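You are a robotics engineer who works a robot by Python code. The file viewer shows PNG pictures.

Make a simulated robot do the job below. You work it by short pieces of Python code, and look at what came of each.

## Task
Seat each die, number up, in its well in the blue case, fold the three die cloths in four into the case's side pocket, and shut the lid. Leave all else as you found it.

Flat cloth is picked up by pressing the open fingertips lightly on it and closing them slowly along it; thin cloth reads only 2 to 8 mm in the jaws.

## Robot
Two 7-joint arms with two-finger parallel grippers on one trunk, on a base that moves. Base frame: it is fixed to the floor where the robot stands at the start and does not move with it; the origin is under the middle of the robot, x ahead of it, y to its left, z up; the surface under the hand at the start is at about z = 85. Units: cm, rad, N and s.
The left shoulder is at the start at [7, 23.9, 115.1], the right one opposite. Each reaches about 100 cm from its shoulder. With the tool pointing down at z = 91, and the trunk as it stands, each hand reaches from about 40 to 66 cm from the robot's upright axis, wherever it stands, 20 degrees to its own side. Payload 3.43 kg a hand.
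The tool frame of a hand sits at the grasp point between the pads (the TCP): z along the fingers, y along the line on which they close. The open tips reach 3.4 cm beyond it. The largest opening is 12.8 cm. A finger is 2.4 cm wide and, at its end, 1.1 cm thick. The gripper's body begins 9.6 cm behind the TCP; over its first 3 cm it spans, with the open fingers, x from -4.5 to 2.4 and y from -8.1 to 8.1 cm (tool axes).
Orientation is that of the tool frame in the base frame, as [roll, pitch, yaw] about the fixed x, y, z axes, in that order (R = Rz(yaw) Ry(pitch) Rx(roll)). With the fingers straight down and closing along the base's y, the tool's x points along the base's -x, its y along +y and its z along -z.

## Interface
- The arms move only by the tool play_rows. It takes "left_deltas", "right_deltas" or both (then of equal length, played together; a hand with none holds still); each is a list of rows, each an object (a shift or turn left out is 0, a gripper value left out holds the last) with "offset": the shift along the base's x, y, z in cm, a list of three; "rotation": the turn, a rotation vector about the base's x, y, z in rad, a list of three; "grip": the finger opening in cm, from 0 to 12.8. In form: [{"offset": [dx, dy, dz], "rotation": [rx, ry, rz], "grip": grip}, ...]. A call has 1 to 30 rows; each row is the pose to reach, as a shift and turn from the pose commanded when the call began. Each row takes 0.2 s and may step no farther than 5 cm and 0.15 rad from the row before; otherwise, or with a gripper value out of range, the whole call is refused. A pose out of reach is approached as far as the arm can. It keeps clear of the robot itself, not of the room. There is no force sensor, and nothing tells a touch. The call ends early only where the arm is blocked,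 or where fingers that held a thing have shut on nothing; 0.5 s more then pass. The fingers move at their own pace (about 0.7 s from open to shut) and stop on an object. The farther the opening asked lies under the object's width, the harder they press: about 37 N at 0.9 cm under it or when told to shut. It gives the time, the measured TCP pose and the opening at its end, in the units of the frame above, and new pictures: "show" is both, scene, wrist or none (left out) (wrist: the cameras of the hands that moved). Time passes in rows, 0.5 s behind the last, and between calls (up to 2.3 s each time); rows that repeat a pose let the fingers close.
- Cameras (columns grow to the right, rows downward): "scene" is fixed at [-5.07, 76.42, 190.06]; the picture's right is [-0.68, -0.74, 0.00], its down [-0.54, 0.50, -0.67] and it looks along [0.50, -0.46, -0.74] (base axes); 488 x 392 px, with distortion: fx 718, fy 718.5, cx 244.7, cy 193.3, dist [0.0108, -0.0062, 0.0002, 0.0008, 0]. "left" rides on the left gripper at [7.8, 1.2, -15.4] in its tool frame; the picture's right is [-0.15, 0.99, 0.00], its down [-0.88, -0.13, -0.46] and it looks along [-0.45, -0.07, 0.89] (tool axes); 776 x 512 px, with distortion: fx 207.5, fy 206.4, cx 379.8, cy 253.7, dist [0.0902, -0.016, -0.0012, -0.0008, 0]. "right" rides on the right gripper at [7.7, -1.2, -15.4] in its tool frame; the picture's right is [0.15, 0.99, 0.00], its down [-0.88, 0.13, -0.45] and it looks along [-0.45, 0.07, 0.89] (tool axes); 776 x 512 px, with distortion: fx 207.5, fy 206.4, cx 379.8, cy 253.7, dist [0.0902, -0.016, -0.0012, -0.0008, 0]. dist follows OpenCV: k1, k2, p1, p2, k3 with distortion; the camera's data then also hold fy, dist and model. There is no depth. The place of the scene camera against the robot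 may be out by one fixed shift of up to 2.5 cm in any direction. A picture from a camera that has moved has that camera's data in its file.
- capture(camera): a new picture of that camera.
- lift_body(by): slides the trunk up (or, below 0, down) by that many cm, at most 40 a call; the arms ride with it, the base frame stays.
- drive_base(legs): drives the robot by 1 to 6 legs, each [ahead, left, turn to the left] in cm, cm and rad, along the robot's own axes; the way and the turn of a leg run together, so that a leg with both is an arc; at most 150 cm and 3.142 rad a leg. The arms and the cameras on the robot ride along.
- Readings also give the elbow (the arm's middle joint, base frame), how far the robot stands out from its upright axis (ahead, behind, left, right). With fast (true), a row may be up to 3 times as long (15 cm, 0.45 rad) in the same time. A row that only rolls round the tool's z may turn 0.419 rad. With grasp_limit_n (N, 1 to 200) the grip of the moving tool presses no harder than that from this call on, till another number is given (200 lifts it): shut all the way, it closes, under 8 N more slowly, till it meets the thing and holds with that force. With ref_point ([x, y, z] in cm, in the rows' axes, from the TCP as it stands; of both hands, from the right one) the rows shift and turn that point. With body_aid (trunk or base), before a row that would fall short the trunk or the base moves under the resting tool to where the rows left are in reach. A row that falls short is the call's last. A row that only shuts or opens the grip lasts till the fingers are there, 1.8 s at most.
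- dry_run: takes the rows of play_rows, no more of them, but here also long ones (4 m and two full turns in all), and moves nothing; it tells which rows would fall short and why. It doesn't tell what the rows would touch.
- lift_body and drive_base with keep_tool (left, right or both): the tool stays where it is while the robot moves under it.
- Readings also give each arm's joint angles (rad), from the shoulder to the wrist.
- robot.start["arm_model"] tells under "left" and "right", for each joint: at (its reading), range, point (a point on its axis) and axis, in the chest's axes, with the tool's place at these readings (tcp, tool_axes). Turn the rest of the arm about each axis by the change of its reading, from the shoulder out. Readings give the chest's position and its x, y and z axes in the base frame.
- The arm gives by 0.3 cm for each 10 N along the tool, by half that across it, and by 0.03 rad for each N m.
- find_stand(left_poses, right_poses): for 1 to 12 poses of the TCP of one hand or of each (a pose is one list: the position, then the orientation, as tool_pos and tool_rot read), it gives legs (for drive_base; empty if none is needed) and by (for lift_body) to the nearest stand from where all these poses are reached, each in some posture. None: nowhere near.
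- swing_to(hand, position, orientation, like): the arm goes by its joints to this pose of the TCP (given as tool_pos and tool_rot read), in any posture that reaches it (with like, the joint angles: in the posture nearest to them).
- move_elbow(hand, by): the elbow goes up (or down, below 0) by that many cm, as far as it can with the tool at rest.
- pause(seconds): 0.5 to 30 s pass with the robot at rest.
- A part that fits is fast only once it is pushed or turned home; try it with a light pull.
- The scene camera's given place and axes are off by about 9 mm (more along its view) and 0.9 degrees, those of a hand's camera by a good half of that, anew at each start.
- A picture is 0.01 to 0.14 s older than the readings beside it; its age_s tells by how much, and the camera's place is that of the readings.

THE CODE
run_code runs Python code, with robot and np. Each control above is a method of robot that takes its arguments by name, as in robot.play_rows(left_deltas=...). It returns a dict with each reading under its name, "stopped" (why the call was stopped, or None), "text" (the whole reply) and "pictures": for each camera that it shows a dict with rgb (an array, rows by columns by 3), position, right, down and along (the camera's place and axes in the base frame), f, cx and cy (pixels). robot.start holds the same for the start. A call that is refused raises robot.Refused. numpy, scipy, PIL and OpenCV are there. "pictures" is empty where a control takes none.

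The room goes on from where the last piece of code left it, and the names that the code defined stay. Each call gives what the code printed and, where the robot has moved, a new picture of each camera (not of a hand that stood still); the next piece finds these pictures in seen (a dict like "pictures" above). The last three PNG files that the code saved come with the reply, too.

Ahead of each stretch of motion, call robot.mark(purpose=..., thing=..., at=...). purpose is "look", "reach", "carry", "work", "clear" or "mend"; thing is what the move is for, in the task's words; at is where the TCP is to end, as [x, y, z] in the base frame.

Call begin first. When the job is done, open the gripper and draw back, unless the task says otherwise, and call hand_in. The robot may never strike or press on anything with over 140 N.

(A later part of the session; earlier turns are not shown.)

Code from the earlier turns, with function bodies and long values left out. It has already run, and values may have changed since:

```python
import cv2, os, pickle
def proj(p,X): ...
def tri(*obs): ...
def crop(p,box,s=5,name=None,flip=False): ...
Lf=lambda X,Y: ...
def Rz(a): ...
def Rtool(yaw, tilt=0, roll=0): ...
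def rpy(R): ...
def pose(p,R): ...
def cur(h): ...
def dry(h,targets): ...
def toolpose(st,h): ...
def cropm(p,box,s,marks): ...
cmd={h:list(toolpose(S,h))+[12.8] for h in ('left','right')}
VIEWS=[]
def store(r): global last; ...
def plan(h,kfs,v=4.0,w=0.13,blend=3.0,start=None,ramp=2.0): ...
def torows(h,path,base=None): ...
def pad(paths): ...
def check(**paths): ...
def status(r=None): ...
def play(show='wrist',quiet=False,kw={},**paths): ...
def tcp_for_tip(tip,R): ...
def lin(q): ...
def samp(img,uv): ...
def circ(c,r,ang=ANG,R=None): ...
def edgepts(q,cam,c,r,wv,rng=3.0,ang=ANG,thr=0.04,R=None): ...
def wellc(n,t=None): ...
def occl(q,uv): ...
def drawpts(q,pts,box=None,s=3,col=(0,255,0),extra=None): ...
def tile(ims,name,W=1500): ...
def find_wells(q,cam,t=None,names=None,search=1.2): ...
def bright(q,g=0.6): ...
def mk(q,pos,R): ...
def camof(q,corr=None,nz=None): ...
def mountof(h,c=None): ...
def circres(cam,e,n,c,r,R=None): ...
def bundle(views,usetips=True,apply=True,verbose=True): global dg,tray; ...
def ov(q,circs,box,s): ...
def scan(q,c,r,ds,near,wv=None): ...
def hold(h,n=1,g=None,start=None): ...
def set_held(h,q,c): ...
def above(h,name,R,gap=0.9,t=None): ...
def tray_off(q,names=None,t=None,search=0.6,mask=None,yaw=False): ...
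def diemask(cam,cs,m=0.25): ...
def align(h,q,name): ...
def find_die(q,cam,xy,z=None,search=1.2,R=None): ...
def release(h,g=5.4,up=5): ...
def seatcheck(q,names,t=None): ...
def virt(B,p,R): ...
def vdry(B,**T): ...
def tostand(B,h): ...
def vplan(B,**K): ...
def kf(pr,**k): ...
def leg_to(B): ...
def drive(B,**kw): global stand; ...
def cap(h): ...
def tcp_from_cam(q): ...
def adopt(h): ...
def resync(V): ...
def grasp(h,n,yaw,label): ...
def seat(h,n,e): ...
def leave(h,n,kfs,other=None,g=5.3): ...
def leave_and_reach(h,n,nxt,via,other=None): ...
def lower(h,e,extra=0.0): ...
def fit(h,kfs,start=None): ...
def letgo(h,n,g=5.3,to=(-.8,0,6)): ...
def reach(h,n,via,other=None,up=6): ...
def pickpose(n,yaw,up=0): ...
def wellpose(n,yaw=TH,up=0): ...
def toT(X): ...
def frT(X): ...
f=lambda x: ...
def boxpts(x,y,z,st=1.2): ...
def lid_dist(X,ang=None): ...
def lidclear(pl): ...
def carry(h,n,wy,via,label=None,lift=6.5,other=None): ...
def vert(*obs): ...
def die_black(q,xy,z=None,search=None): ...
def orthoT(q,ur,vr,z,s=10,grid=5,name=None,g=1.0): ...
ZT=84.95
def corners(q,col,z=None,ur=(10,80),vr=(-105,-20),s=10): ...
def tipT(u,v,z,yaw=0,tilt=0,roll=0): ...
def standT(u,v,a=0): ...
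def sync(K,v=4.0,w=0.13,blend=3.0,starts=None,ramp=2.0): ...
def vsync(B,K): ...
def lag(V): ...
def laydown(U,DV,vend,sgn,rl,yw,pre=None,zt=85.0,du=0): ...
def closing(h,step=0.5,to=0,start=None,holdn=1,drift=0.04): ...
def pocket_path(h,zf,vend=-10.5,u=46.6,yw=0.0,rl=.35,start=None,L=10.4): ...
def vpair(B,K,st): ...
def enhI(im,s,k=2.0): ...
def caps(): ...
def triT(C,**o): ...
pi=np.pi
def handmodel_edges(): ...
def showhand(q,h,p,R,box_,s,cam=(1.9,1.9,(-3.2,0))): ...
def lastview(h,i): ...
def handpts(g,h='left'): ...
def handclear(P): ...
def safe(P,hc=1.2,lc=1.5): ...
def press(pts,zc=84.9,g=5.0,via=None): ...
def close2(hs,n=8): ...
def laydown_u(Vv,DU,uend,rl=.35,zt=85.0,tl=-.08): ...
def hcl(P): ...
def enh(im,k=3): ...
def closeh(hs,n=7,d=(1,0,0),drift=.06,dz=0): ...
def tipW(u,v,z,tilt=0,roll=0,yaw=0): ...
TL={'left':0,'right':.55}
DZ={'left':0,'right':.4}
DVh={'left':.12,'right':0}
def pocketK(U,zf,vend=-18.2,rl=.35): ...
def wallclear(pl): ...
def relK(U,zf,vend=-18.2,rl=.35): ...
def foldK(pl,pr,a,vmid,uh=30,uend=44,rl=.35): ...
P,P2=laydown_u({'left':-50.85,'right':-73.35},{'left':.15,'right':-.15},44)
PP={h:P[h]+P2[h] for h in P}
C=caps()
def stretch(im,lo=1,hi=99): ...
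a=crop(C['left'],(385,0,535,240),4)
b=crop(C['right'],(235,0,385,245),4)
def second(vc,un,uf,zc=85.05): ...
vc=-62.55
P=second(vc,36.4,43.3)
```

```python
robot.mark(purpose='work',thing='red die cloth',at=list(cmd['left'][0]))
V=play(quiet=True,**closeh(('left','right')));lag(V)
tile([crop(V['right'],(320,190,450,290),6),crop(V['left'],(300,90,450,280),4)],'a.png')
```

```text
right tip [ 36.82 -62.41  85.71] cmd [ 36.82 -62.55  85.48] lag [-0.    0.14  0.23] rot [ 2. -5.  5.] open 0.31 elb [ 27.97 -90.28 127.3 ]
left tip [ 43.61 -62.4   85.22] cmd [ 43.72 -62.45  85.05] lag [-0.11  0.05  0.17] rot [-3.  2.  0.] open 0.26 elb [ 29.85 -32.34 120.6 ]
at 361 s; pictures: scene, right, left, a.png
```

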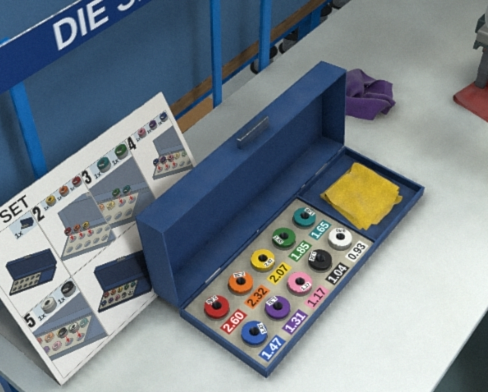

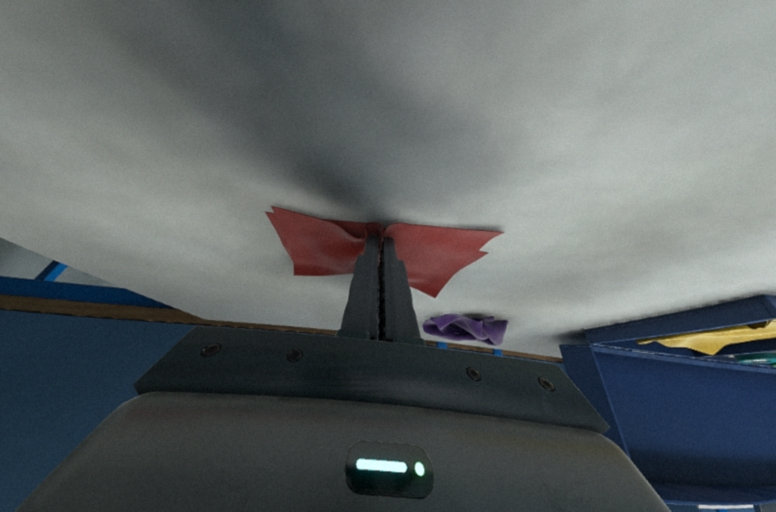

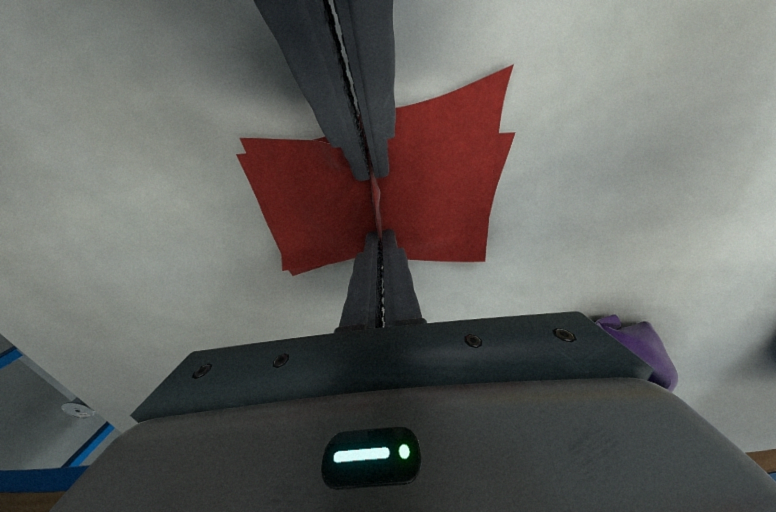

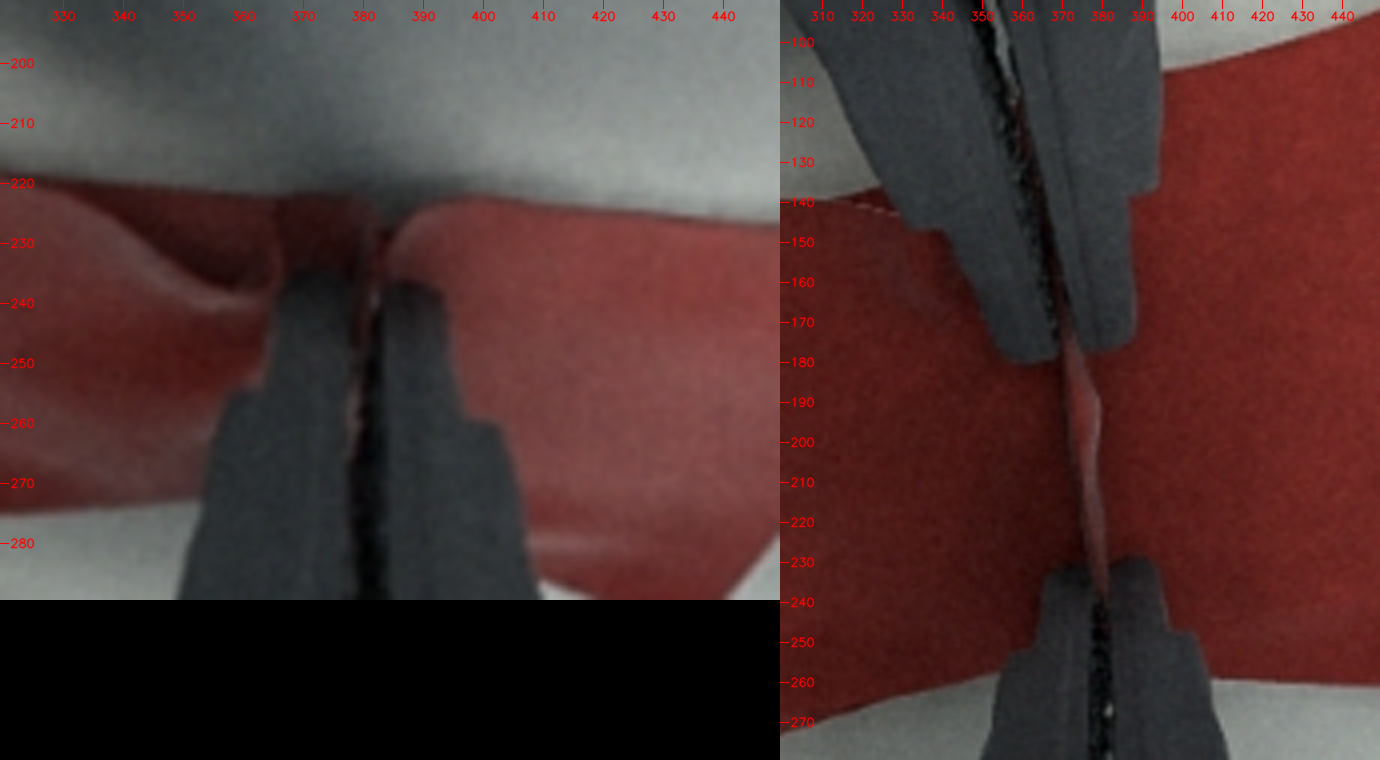

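```python
def lift2(un,uf,vc,vto,z=100.5):
    Kl={'left':[kf(tipW(uf,vc+.05,88,0),v=1.2),kf(tipW(uf+.5,vc+.6,97,0),v=2.2),kf(tipW(47.2,vto+.05,z,0),v=3)],
        'right':[kf(tipW(un-.1,vc,88.4,.55),v=1.2),kf(tipW(un+.4,vc+.55,97.4,.55),v=2.2),kf(tipW(47.2-(uf-un)-.1,vto,z+.4,.55),v=3)]}
    return sync(Kl,ramp=3)
P=lift2(36.8,43.7,-62.5,-36.2)
robot.mark(purpose='work',thing='red die cloth',at=list(P['left'][-1][0]))
if safe(P):
    V=play(quiet=True,**P);lag(V)
    C=caps()
    tile([crop(C['right'],(350,140,420,260),6),crop(C['left'],(340,160,430,260),6),crop(C['scene'],(393,55,488,150),6)],'a.png',1600)
```

```text
hands 1.93 lid 12.2 dry 19 rows: every row is in reach
right tip [ 40.21 -36.02 100.87] cmd [ 40.2 -36.2 100.9] lag [ 0.01  0.18 -0.03] rot [-0. -1.  4.] open 0.29 elb [ 23.45 -68.6  133.5 ]
left tip [ 47.17 -36.01 100.45] cmd [ 47.2  -36.15 100.5 ] lag [-0.03  0.14 -0.05] rot [-4.  4.  0.] open 0.26 elb [ 21.94 -13.1  127.7 ]
at 366 s; pictures: scene, right, left, a.png
```

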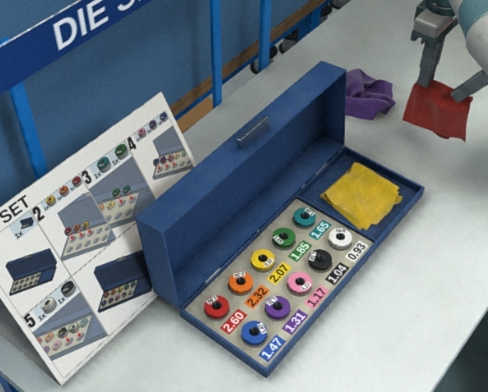

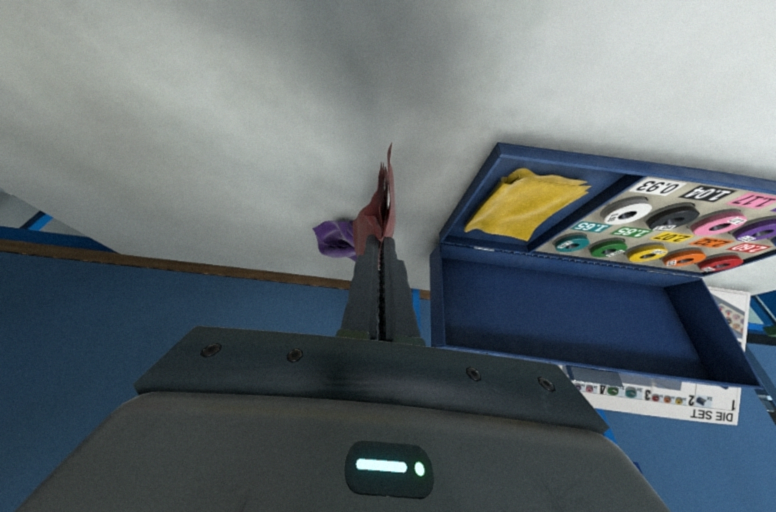

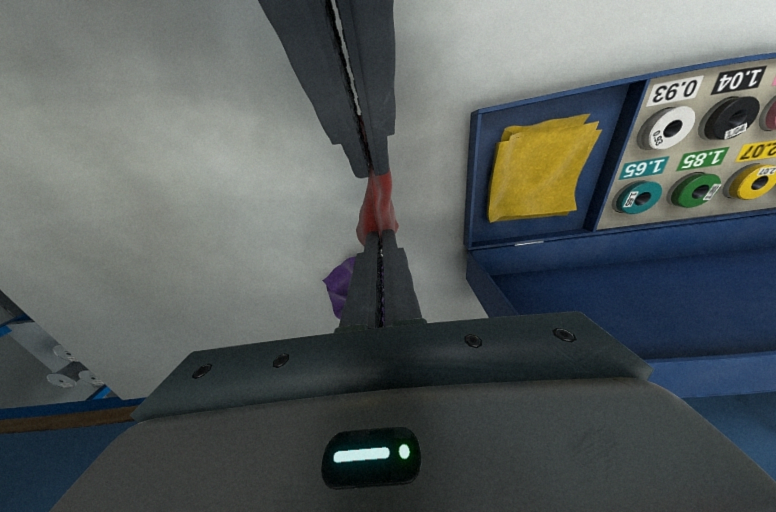

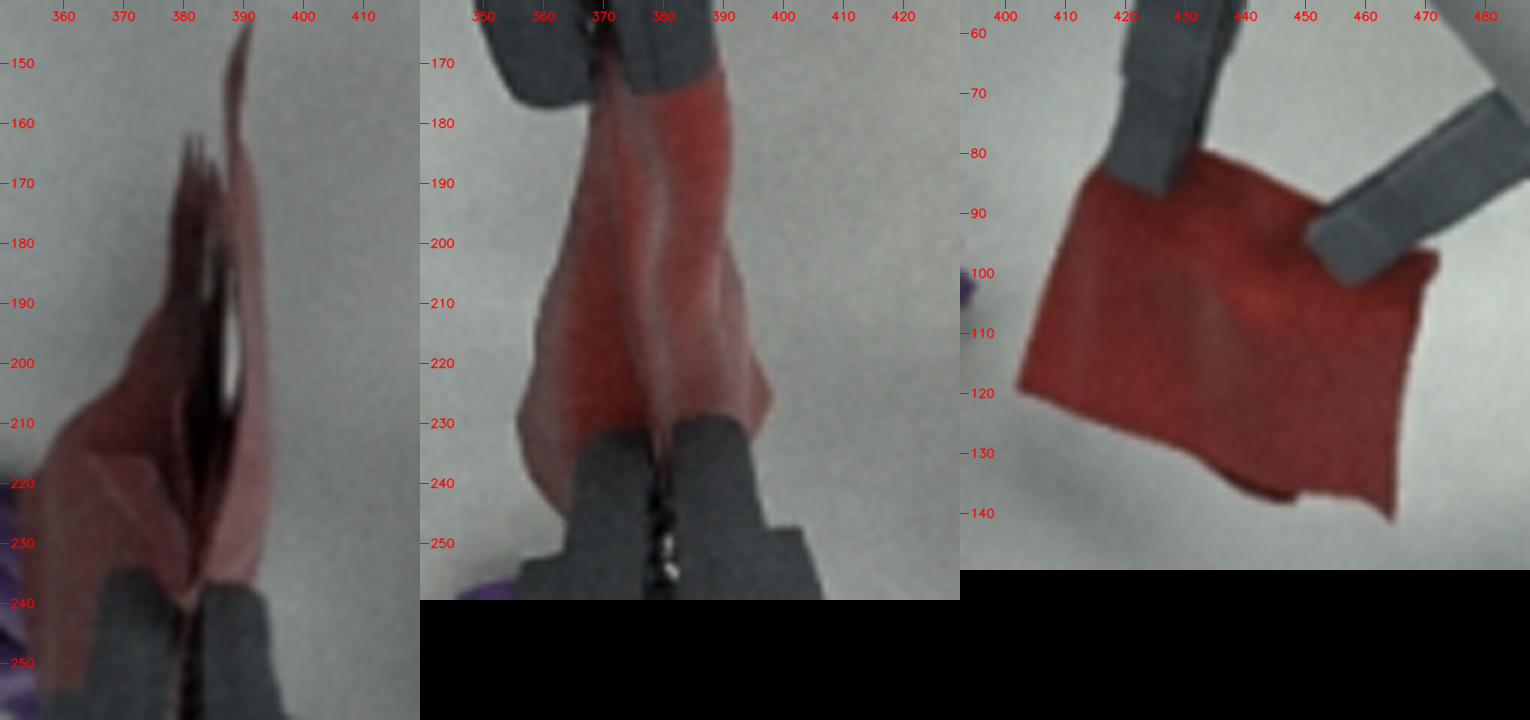

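```python
robot.mark(purpose='carry',thing='red die cloth',at=list(tipW(50.7,-18.2,87.3,0,.35)[0]))
drive(standT(-19.7,-27.8))
V={h:cap(h) for h in('left','right')};resync(V);lag(V)
```

```text
left [ 47.22   2.48 103.82] err [ 0.14 -0.05 -0.08] [-6.  1. -1.] open 0.26 q [ 1.94  0.61 -1.84  1.5  -1.26  1.54 -2.3 ] elb [18.8, 21.2, 127.69]
right [ 38.55   1.13 103.79] err [ 0.13  0.01 -0.01] [-1. -3.  2.] open 0.29 q [ 2.06 -0.27 -1.85  1.49 -1.61  1.3  -1.38] elb [28.7, -33.6, 133.5]
t 368.6 base [-15.62, -30.68, 0.154] chest [-14.86, -30.33, 115.11] stopped None
left [ 47.19   2.41 103.8 ] [ 47.22   2.48 103.82]
right [ 38.59   0.95 103.76] [ 38.55   1.13 103.79]
left tip [ 47.04  -4.44 100.4 ] cmd [ 47.04  -4.44 100.4 ] lag [0. 0. 0.] rot [0. 0. 0.] open 0.26 elb [ 21.66  18.27 127.69]
right tip [ 40.11  -4.61 100.86] cmd [ 40.11  -4.61 100.86] lag [0. 0. 0.] rot [0. 0. 0.] open 0.29 elb [ 23.55 -37.39 133.5 ]
at 369 s; pictures: scene, right, left
```

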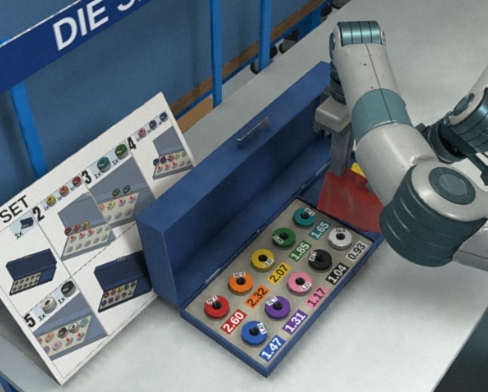

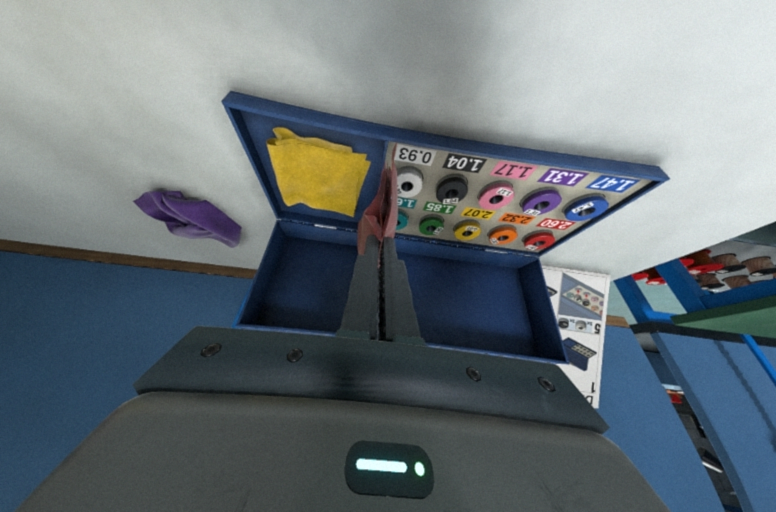

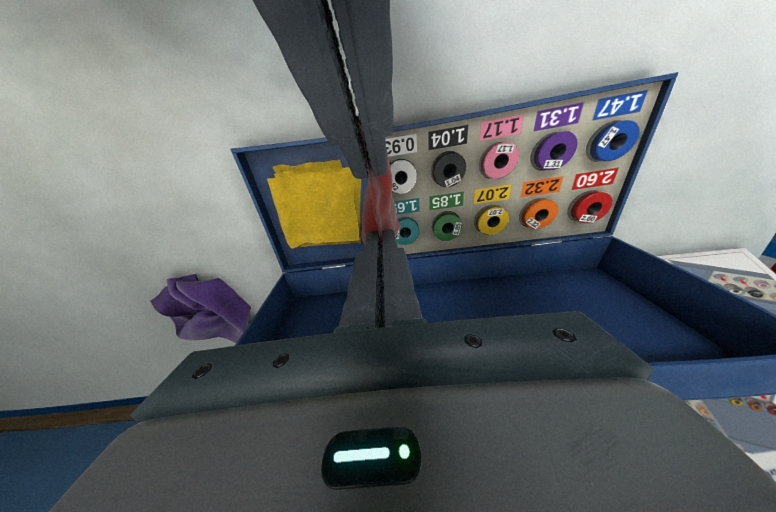

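```python
UP={'left':50.7,'right':43.8};zf=86.2
K,_=pocketK(UP,zf)
K={h:[kf(tipW(UP[h],-6.0+DVh[h]-.1,98.8+DZ[h],TL[h]),v=1.8)]+K[h] for h in K}
P=sync(K,blend=2);P2=sync(relK(UP,zf),starts={h:P[h][-1] for h in P},blend=.8,ramp=1)
if safe({h:P[h]+P2[h] for h in P}):
    V=play(quiet=True,**P);lag(V)
    tile([orthoT(V['left'],(34,58),(-26,-2),86.5,25,0),crop(cap('scene'),(310,140,430,250),5)],'a.png')
```

```text
hands 1.93 lid 2.2 dry 26 rows: every row is in reach
right tip [ 43.78 -18.29  87.67] cmd [ 43.8  -18.2   87.65] lag [-0.02 -0.09  0.02] rot [ 0. -3. -1.] open 0.29 elb [ 29.35 -56.53 124.3 ]
left tip [ 50.67 -18.21  87.34] cmd [ 50.7  -18.08  87.25] lag [-0.03 -0.13  0.09] rot [ 1. -1.  2.] open 0.26 elb [ 29.61  -2.09 121.8 ]
at 374 s; pictures: scene, right, left, a.png
```

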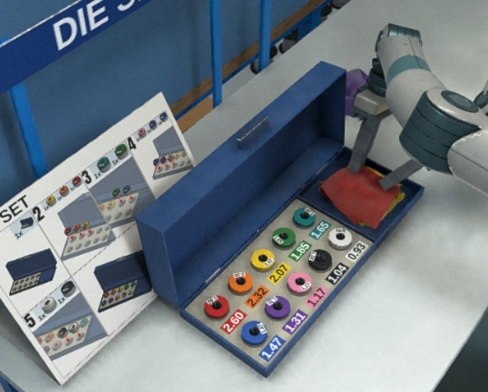

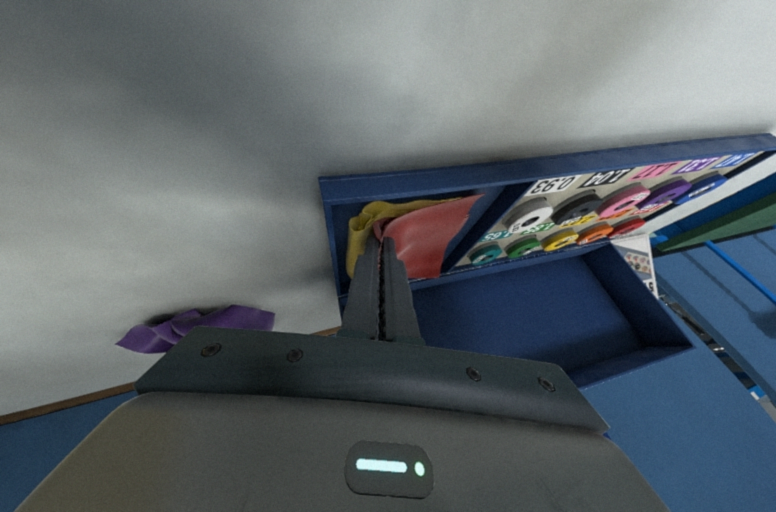

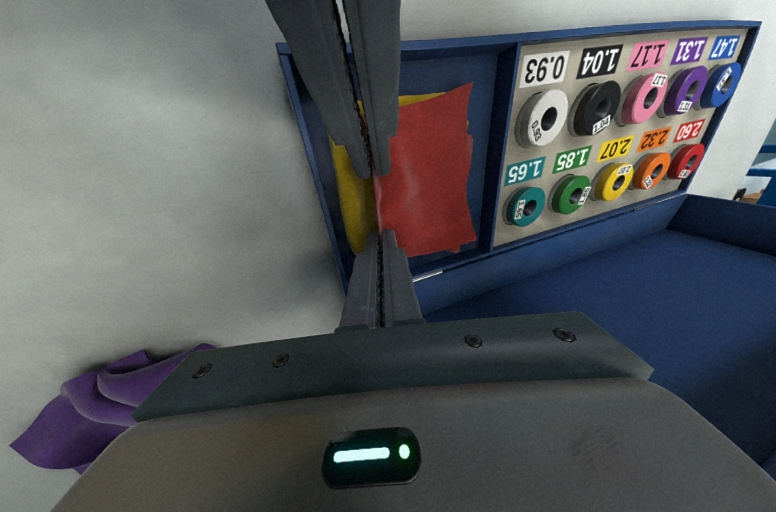

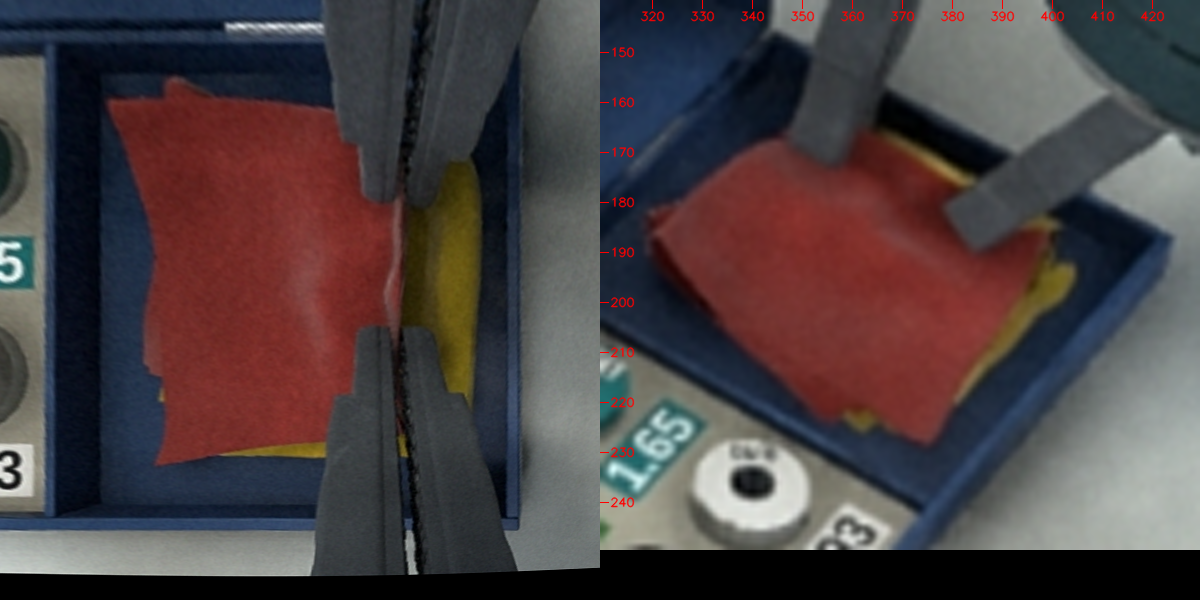

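```python
def relK(U,zf,vend=-18.2,rl=.35):
    T=lambda h,dv,z,f:tipW(U[h],vend+dv+DVh[h],zf+z+DZ[h],TL[h],rl*f)
    return {h:[kf(T(h,-.6,1.8,1),g=2.0,v=.6),kf(T(h,-1.5,2.9,1),v=1),kf(T(h,-3.8,3.7,.9),v=1.2),kf(T(h,-6,9,.3),v=2)] for h in U}
P2=sync(relK(UP,zf),blend=.8,ramp=1)
robot.mark(purpose='clear',thing='red die cloth',at=list(P2['left'][-1][0]))
if min(wallclear([tuple(cmd[h])]+P2[h]) for h in P2)>.35 and safe(P2):
    V=play(quiet=True,**P2);lag(V)
    C=caps()
    tile([orthoT(V['left'],(34,58),(-26,-2),86.7,25,0),crop(C['scene'],(310,140,430,250),5),crop(C['right'],(380,120,560,260),5)],'a.png')
```

```text
hands 1.93 lid 2.3 dry 9 rows: every row is in reach
right tip [ 43.77 -24.3   95.61] cmd [ 43.8 -24.2  95.6] lag [-0.03 -0.1   0.01] rot [ 3. -1.  5.] open 2.11 elb [ 26.05 -56.96 133.7 ]
left tip [ 50.76 -24.27  95.27] cmd [ 50.7  -24.08  95.2 ] lag [ 0.06 -0.19  0.07] rot [ 1. -4.  1.] open 2.06 elb [ 28.88  -0.88 125.  ]
at 376 s; pictures: scene, right, left, a.png
```

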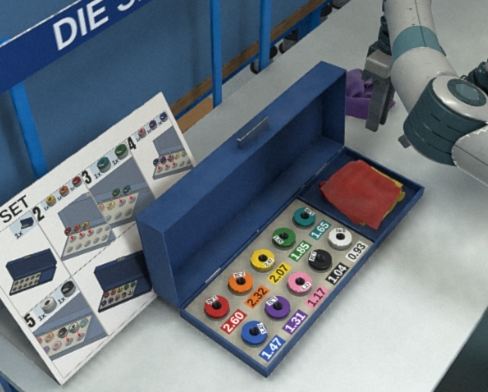

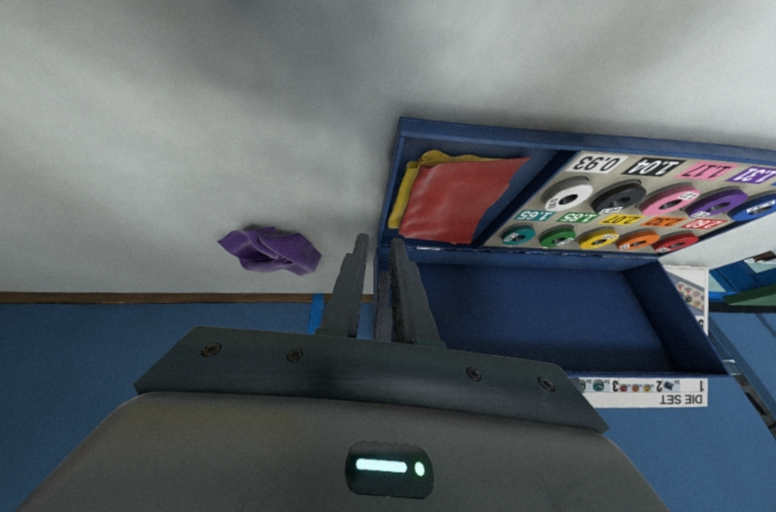

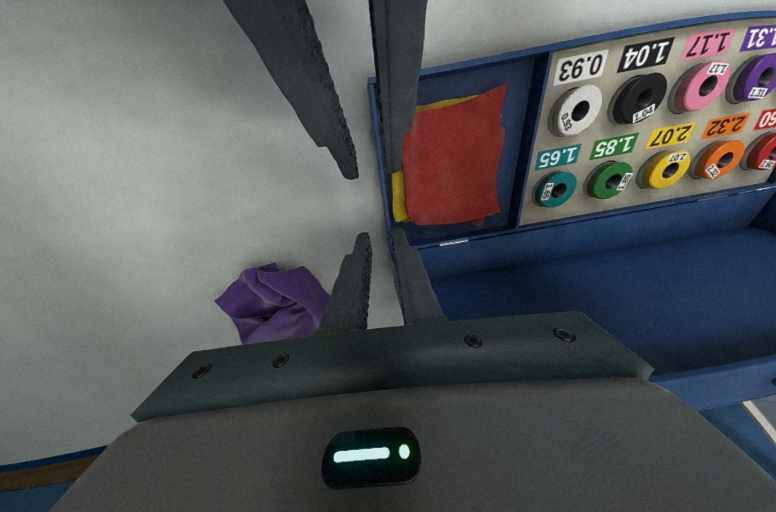

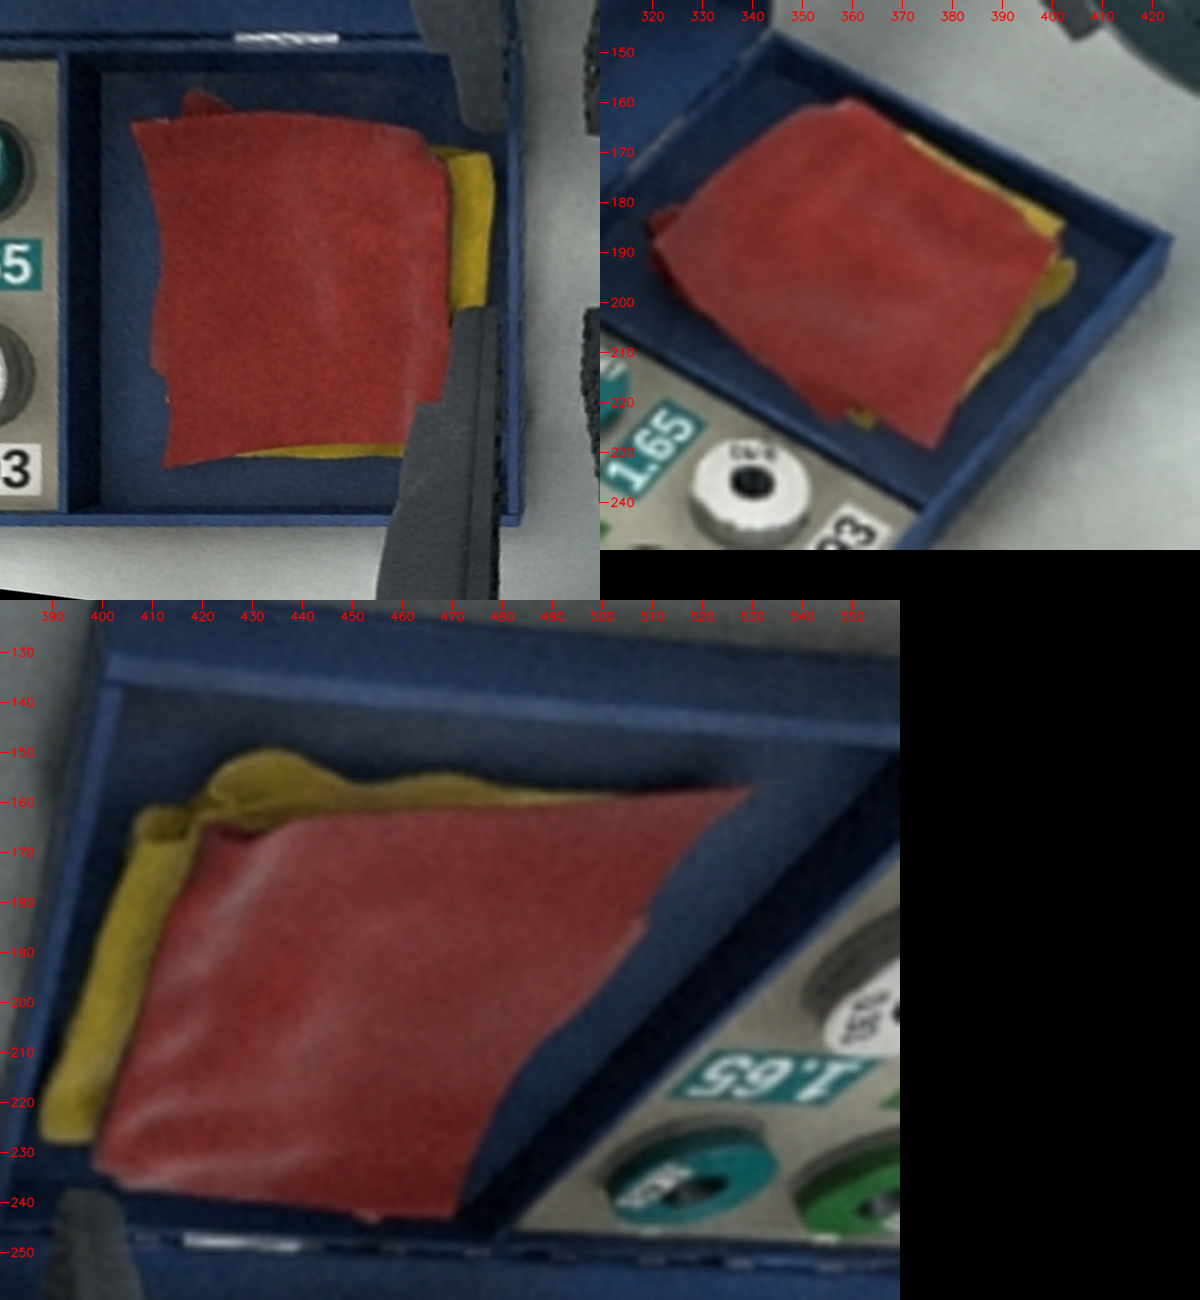

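```python
Xp=frT([63,-41,86.5]);res=[]
for q in VIEWS:
    if q['h']=='scene': continue
    try:
        c=camof(q);uv=np.ravel(proj(c,Xp));d=np.linalg.norm(c['position']-Xp)
        if (Xp-c['position'])@c['along']>0 and 60<uv[0]<716 and 50<uv[1]<290 and d<42: res.append((round(d,1),q['id'],q['h'],uv.round(),toT(c['position'])))
    except Exception as e: print(e);break
for r in sorted(res,key=lambda x:x[0])[:20]: print(r)
print(len(VIEWS))
```

```text
(np.float64(27.7), 118, 'left', array([221., 168.]), array([ 49.98, -38.85, 110.89]))
(np.float64(27.7), 119, 'left', array([221., 168.]), array([ 49.98, -38.85, 110.89]))
(np.float64(28.6), 117, 'right', array([565., 111.]), array([ 49.86, -47.45, 111.02]))
(np.float64(28.6), 120, 'right', array([565., 111.]), array([ 49.86, -47.45, 111.02]))
(np.float64(37.0), 144, 'left', array([479., 280.]), array([ 42.47, -56.8 , 112.94]))
(np.float64(39.5), 13, 'right', array([446., 164.]), array([ 51.59, -45.01, 124.1 ]))
(np.float64(41.6), 72, 'left', array([160., 251.]), array([ 32.37, -49.52, 113.35]))
175
at 376 s; pictures: none, as the robot has not moved
```

```python
def gam(im,g=.6,k=1.25):
    return np.clip(255*(im/255.)**g*k,0,255).astype(np.uint8)
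tile([gam(crop(VIEWS[119],(100,50,320,250),4)),gam(crop(VIEWS[120],(460,0,720,215),4))],'a.png',2000)
tile([gam(crop(VIEWS[144],(420,220,540,330),6)),gam(crop(C['left'],(205,250,340,355),6)),gam(crop(C['right'],(210,215,330,285),7)),gam(crop(VIEWS[13],(380,110,510,220),6))],'b.png',1700)
```

```text
at 376 s; pictures: a.png, b.png
```

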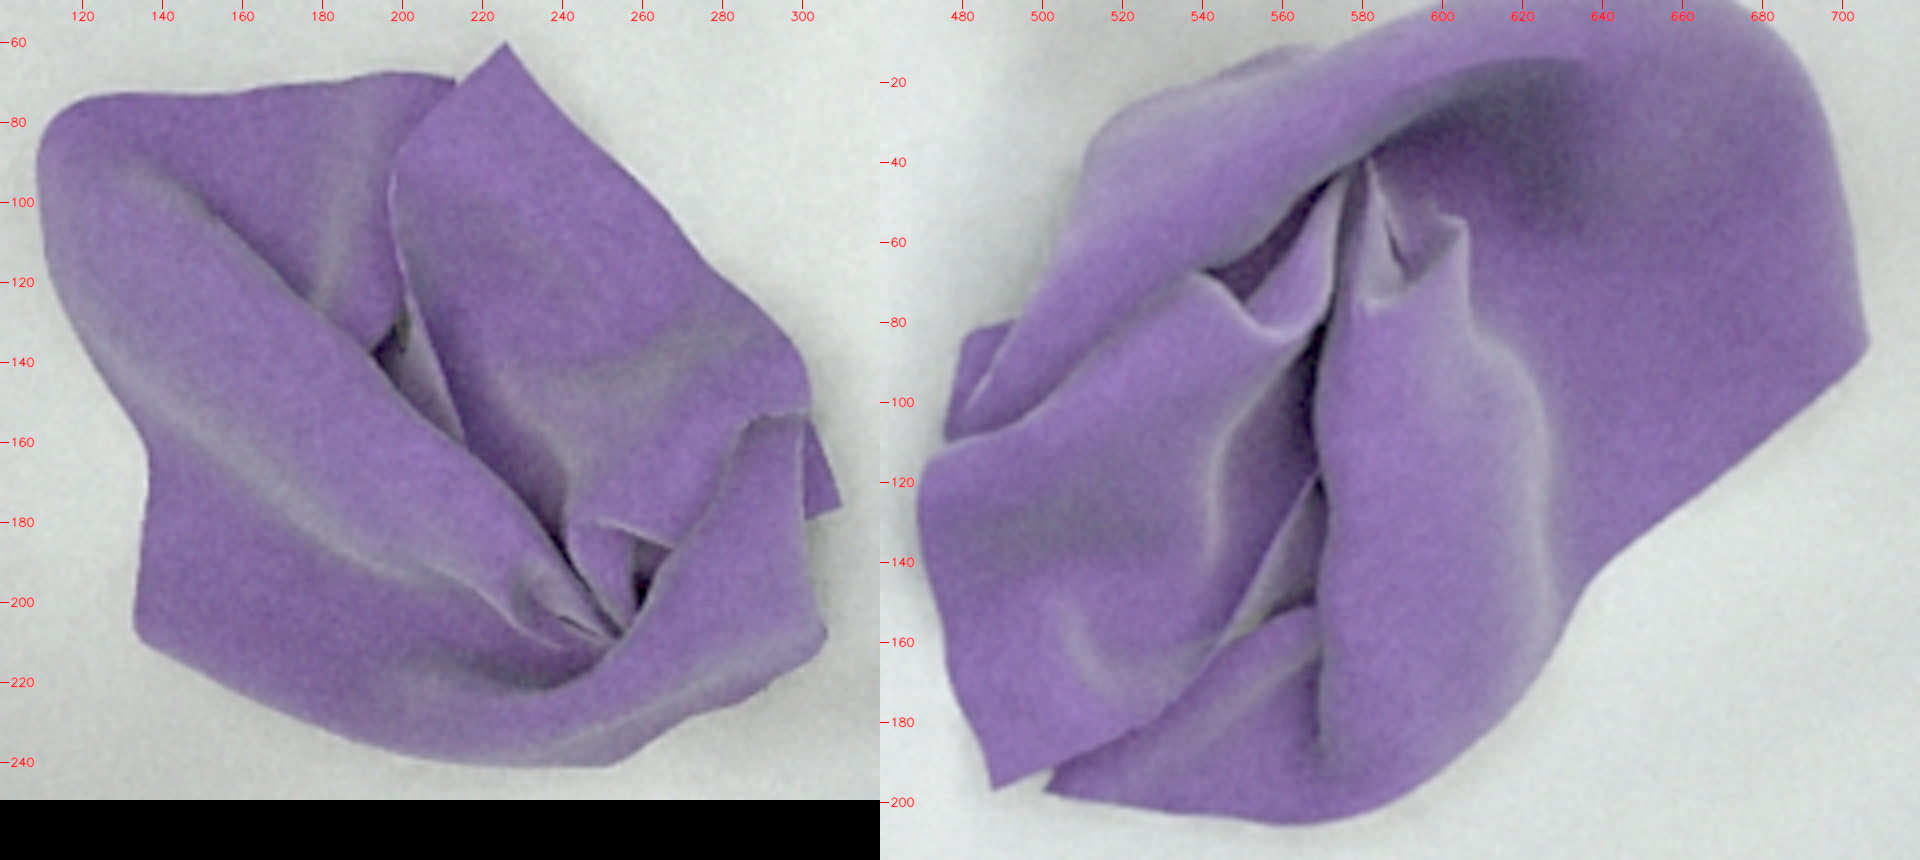

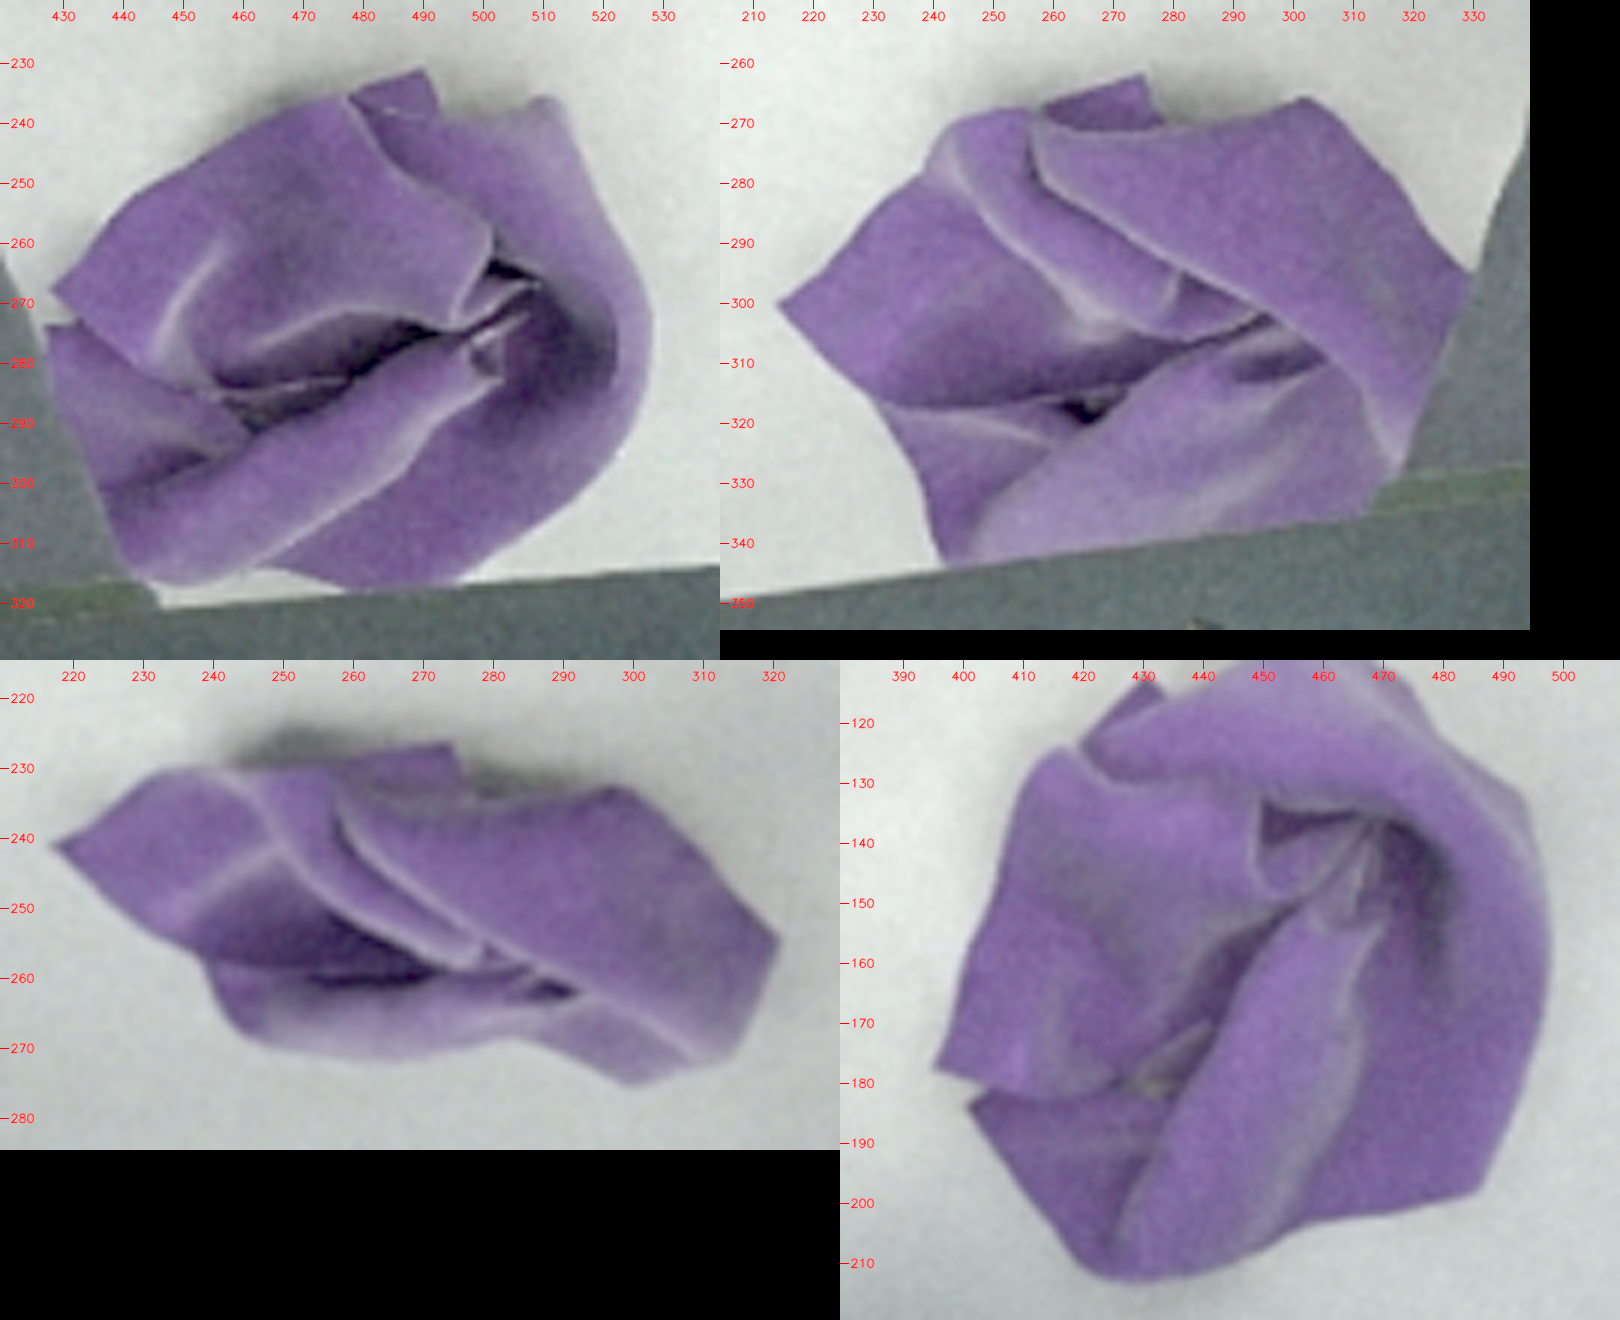

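```python
W={'a':VIEWS[119],'b':VIEWS[120],'c':VIEWS[144],'d':C['left'],'e':C['right'],'f':VIEWS[13]}
def t3(**o):
    X,e=tri(*[(camof(W[k]),np.array(u,float)) for k,u in o.items()]);return toT(X),e
print('A',t3(a=(226,60),b=(487.5,197),c=(428,267.5),d=(214,300),e=(217,241),f=(395,177.5)))
print('B',t3(a=(213,69.5),b=(500.5,197),c=(427,274),f=(400.5,184)))
print('C',t3(a=(309.5,176),b=(480,83),c=(490,231),d=(275,262),e=(274,226.5),f=(430.5,113)))
print('D',t3(a=(133,208),b=(707,86),f=(486,198)))
print('edge kink',t3(a=(198,90),b=(528,181),c=(444.5,282),d=(230,317)))
print('near edge',t3(a=(276,116),c=(441,251.5),d=(239,278)))
print('edge end',t3(a=(301,151),b=(474,111),c=(477,235.5),d=(257,267)))
tile([gam(orthoT(W[k],(51,75),(-53,-30),86,30,2)) for k in 'ab'],'a.png')
```

```text
A (array([ 59.47, -48.84,  85.96]), [array([-2.6,  1.7]), array([-1. , -0.8]), array([-0.3,  0.4]), array([-0.8,  0.2]), array([-0.5, -0.4]), array([-0.3, -0.5])])
B (array([ 61.16, -48.77,  85.06]), [array([-3.2,  0. ]), array([-1.3, -0.1]), array([-0.2,  0. ]), array([-0.3, -0.7])])
C (array([ 55.45, -39.34,  85.24]), [array([-2. ,  0.5]), array([-0.3, -0.6]), array([-0.6,  0.5]), array([-0.7,  0.1]), array([-0.1, -0.4]), array([ 0. , -1.7])])
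D (array([ 72.53, -38.3 ,  86.13]), [array([-1.9,  1.4]), array([-1.9, -0. ]), array([-0.8,  0.1])])
edge kink (array([ 61.81, -46.79,  87.37]), [array([-2.9, -1.4]), array([-3.2, -1.2]), array([0. , 1.3]), array([ 0.5, -0.6])])
near edge (array([ 57.74, -45.71,  83.68]), [array([-6.5, -3.7]), array([ 1.2, -3.1]), array([ 0.5, -0.4])])
edge end (array([ 55.44, -41.58,  85.88]), [array([-1.3,  2. ]), array([-1.3, -0.4]), array([-0.6, -0. ]), array([-1.2, -0.1])])
at 376 s; pictures: a.png
```

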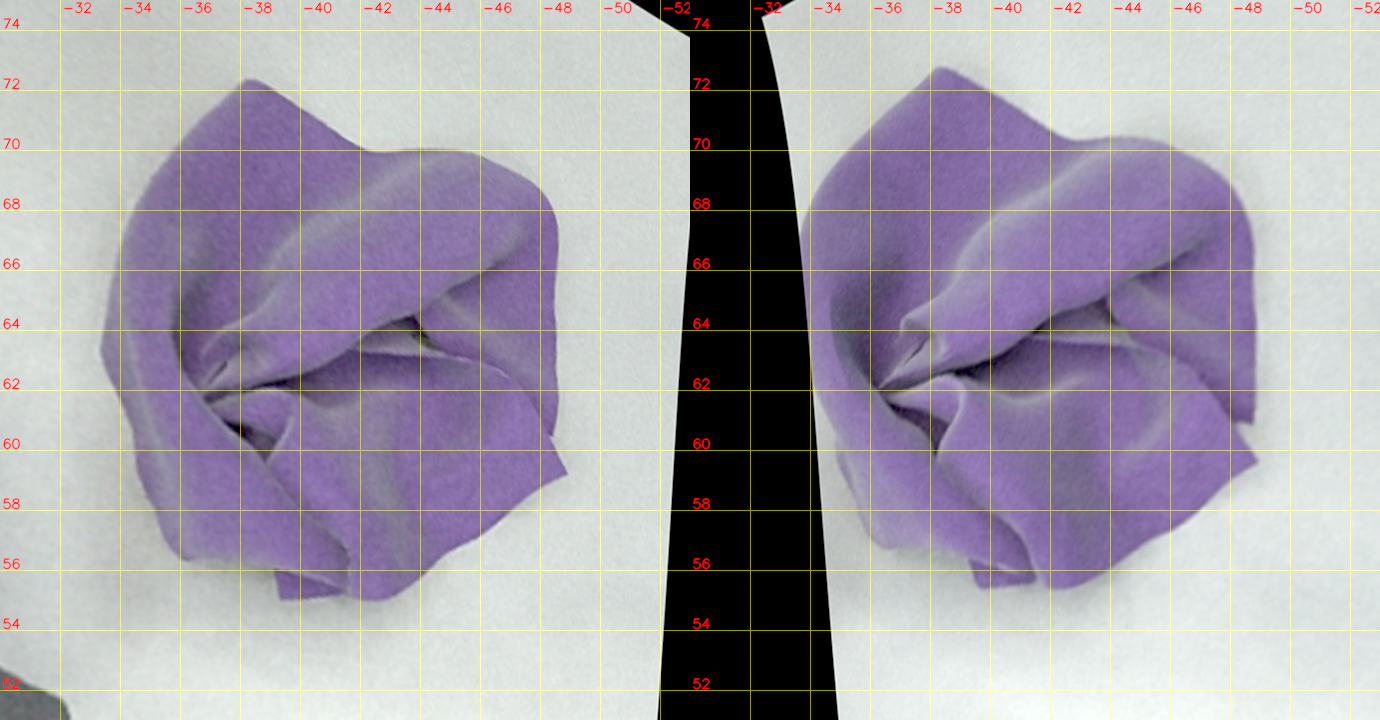

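```python
B=(-7,-49)
d=frT([B[0]+19.7,B[1]+27.8,0])
print([round(lidclear([(cmd['left'][0]+d*t,cmd['left'][1],2)]),1) for t in np.linspace(0,1,9)])
K={'left':[kf(tipT(60,-46,90,1.45)),kf(tipT(59.7,-46.3,85,1.45)),kf(tipT(58,-34,99,0.3)),kf(tipT(58,-34,99,0.3)),kf(tipT(46,-36.5,113,0)),kf(tipT(58,-36.5,96,0)),kf(tipT(43,-36.5,86,0,.3)),kf(tipT(53,-47,85,0)),kf(tipT(47,-27,101,0))],
   'right':[kf(tipT(52,-68,95,0,.2)),kf(tipT(52,-68,95,0,.2)),kf(tipT(60,-58,92,0,0)),kf(tipT(64,-47,85,0)),kf(tipT(46,-57.5,113,0)),kf(tipT(58,-57.5,96,0)),kf(tipT(43,-57.5,86,0,.3)),kf(tipT(46,-47,85.5,0,.55)),kf(tipT(40,-27,101,0,.55))]}
vsync(standT(*B),K)
K,_=pocketK(UP,86.8);K2=relK(UP,86.8)
vsync(standT(-7,-27.5),{h:[kf(tipW(UP[h],-4.7,100,TL[h]))]+K[h]+K2[h] for h in K})
```

```text
[np.float64(3.7), np.float64(3.9), np.float64(3.2), np.float64(3.5), np.float64(5.7), np.float64(8.1), np.float64(10.6), np.float64(13.2), np.float64(15.9)]
dry 54 rows: every row is in reach
dry 29 rows: every row is in reach
at 376 s; pictures: scene
```

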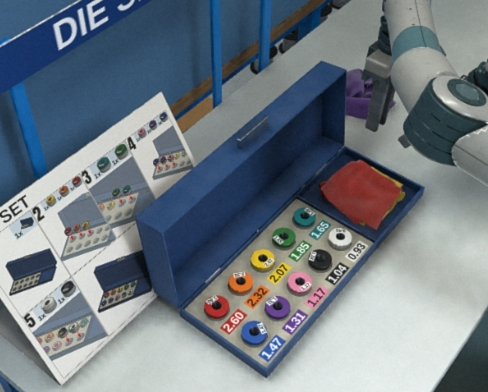

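```python
robot.mark(purpose='reach',thing='purple die cloth',at=list(tipT(59.7,-46.3,85,1.45)[0]))
drive(standT(*B))
V={h:cap(h) for h in('left','right')};resync(V);lag(V)
W['g']=V['left'];W['h']=V['right']
tile([gam(crop(V['left'],(290,90,500,300),4)),gam(crop(V['right'],(290,110,500,320),4))],'a.png',2000)
```

```text
left [ 69.71 -36.3   98.65] err [-0.37 -0.17  0.07] [ 2. -4. -0.] open 2.06 q [ 1.82  0.14 -1.83  1.19 -1.32  1.55 -2.15] elb [44.9, -15.8, 125.0]
right [ 61.04 -37.41  98.58] err [-0.45 -0.02  0.1 ] [ 2. -3.  1.] open 2.11 q [ 2.06  0.19 -2.04  1.96 -1.87  1.07 -1.23] elb [49.7, -71.71, 133.7]
t 378.5 base [0.67, -49.47, 0.147] chest [1.07, -49.3, 115.1] stopped None
left [ 69.67 -36.29  98.67] [ 69.71 -36.3   98.65]
right [ 61.01 -37.46  98.52] [ 61.04 -37.41  98.58]
left tip [ 63.72 -45.6   95.29] cmd [ 63.72 -45.6   95.29] lag [0. 0. 0.] rot [0. 0. 0.] open 2.06 elb [ 42.15 -22.11 125.  ]
right tip [ 56.76 -45.57  95.64] cmd [ 56.76 -45.57  95.64] lag [0. 0. 0.] rot [0. 0. 0.] open 2.11 elb [ 38.83 -78.13 133.7 ]
at 378 s; pictures: scene, right, left, a.png
```

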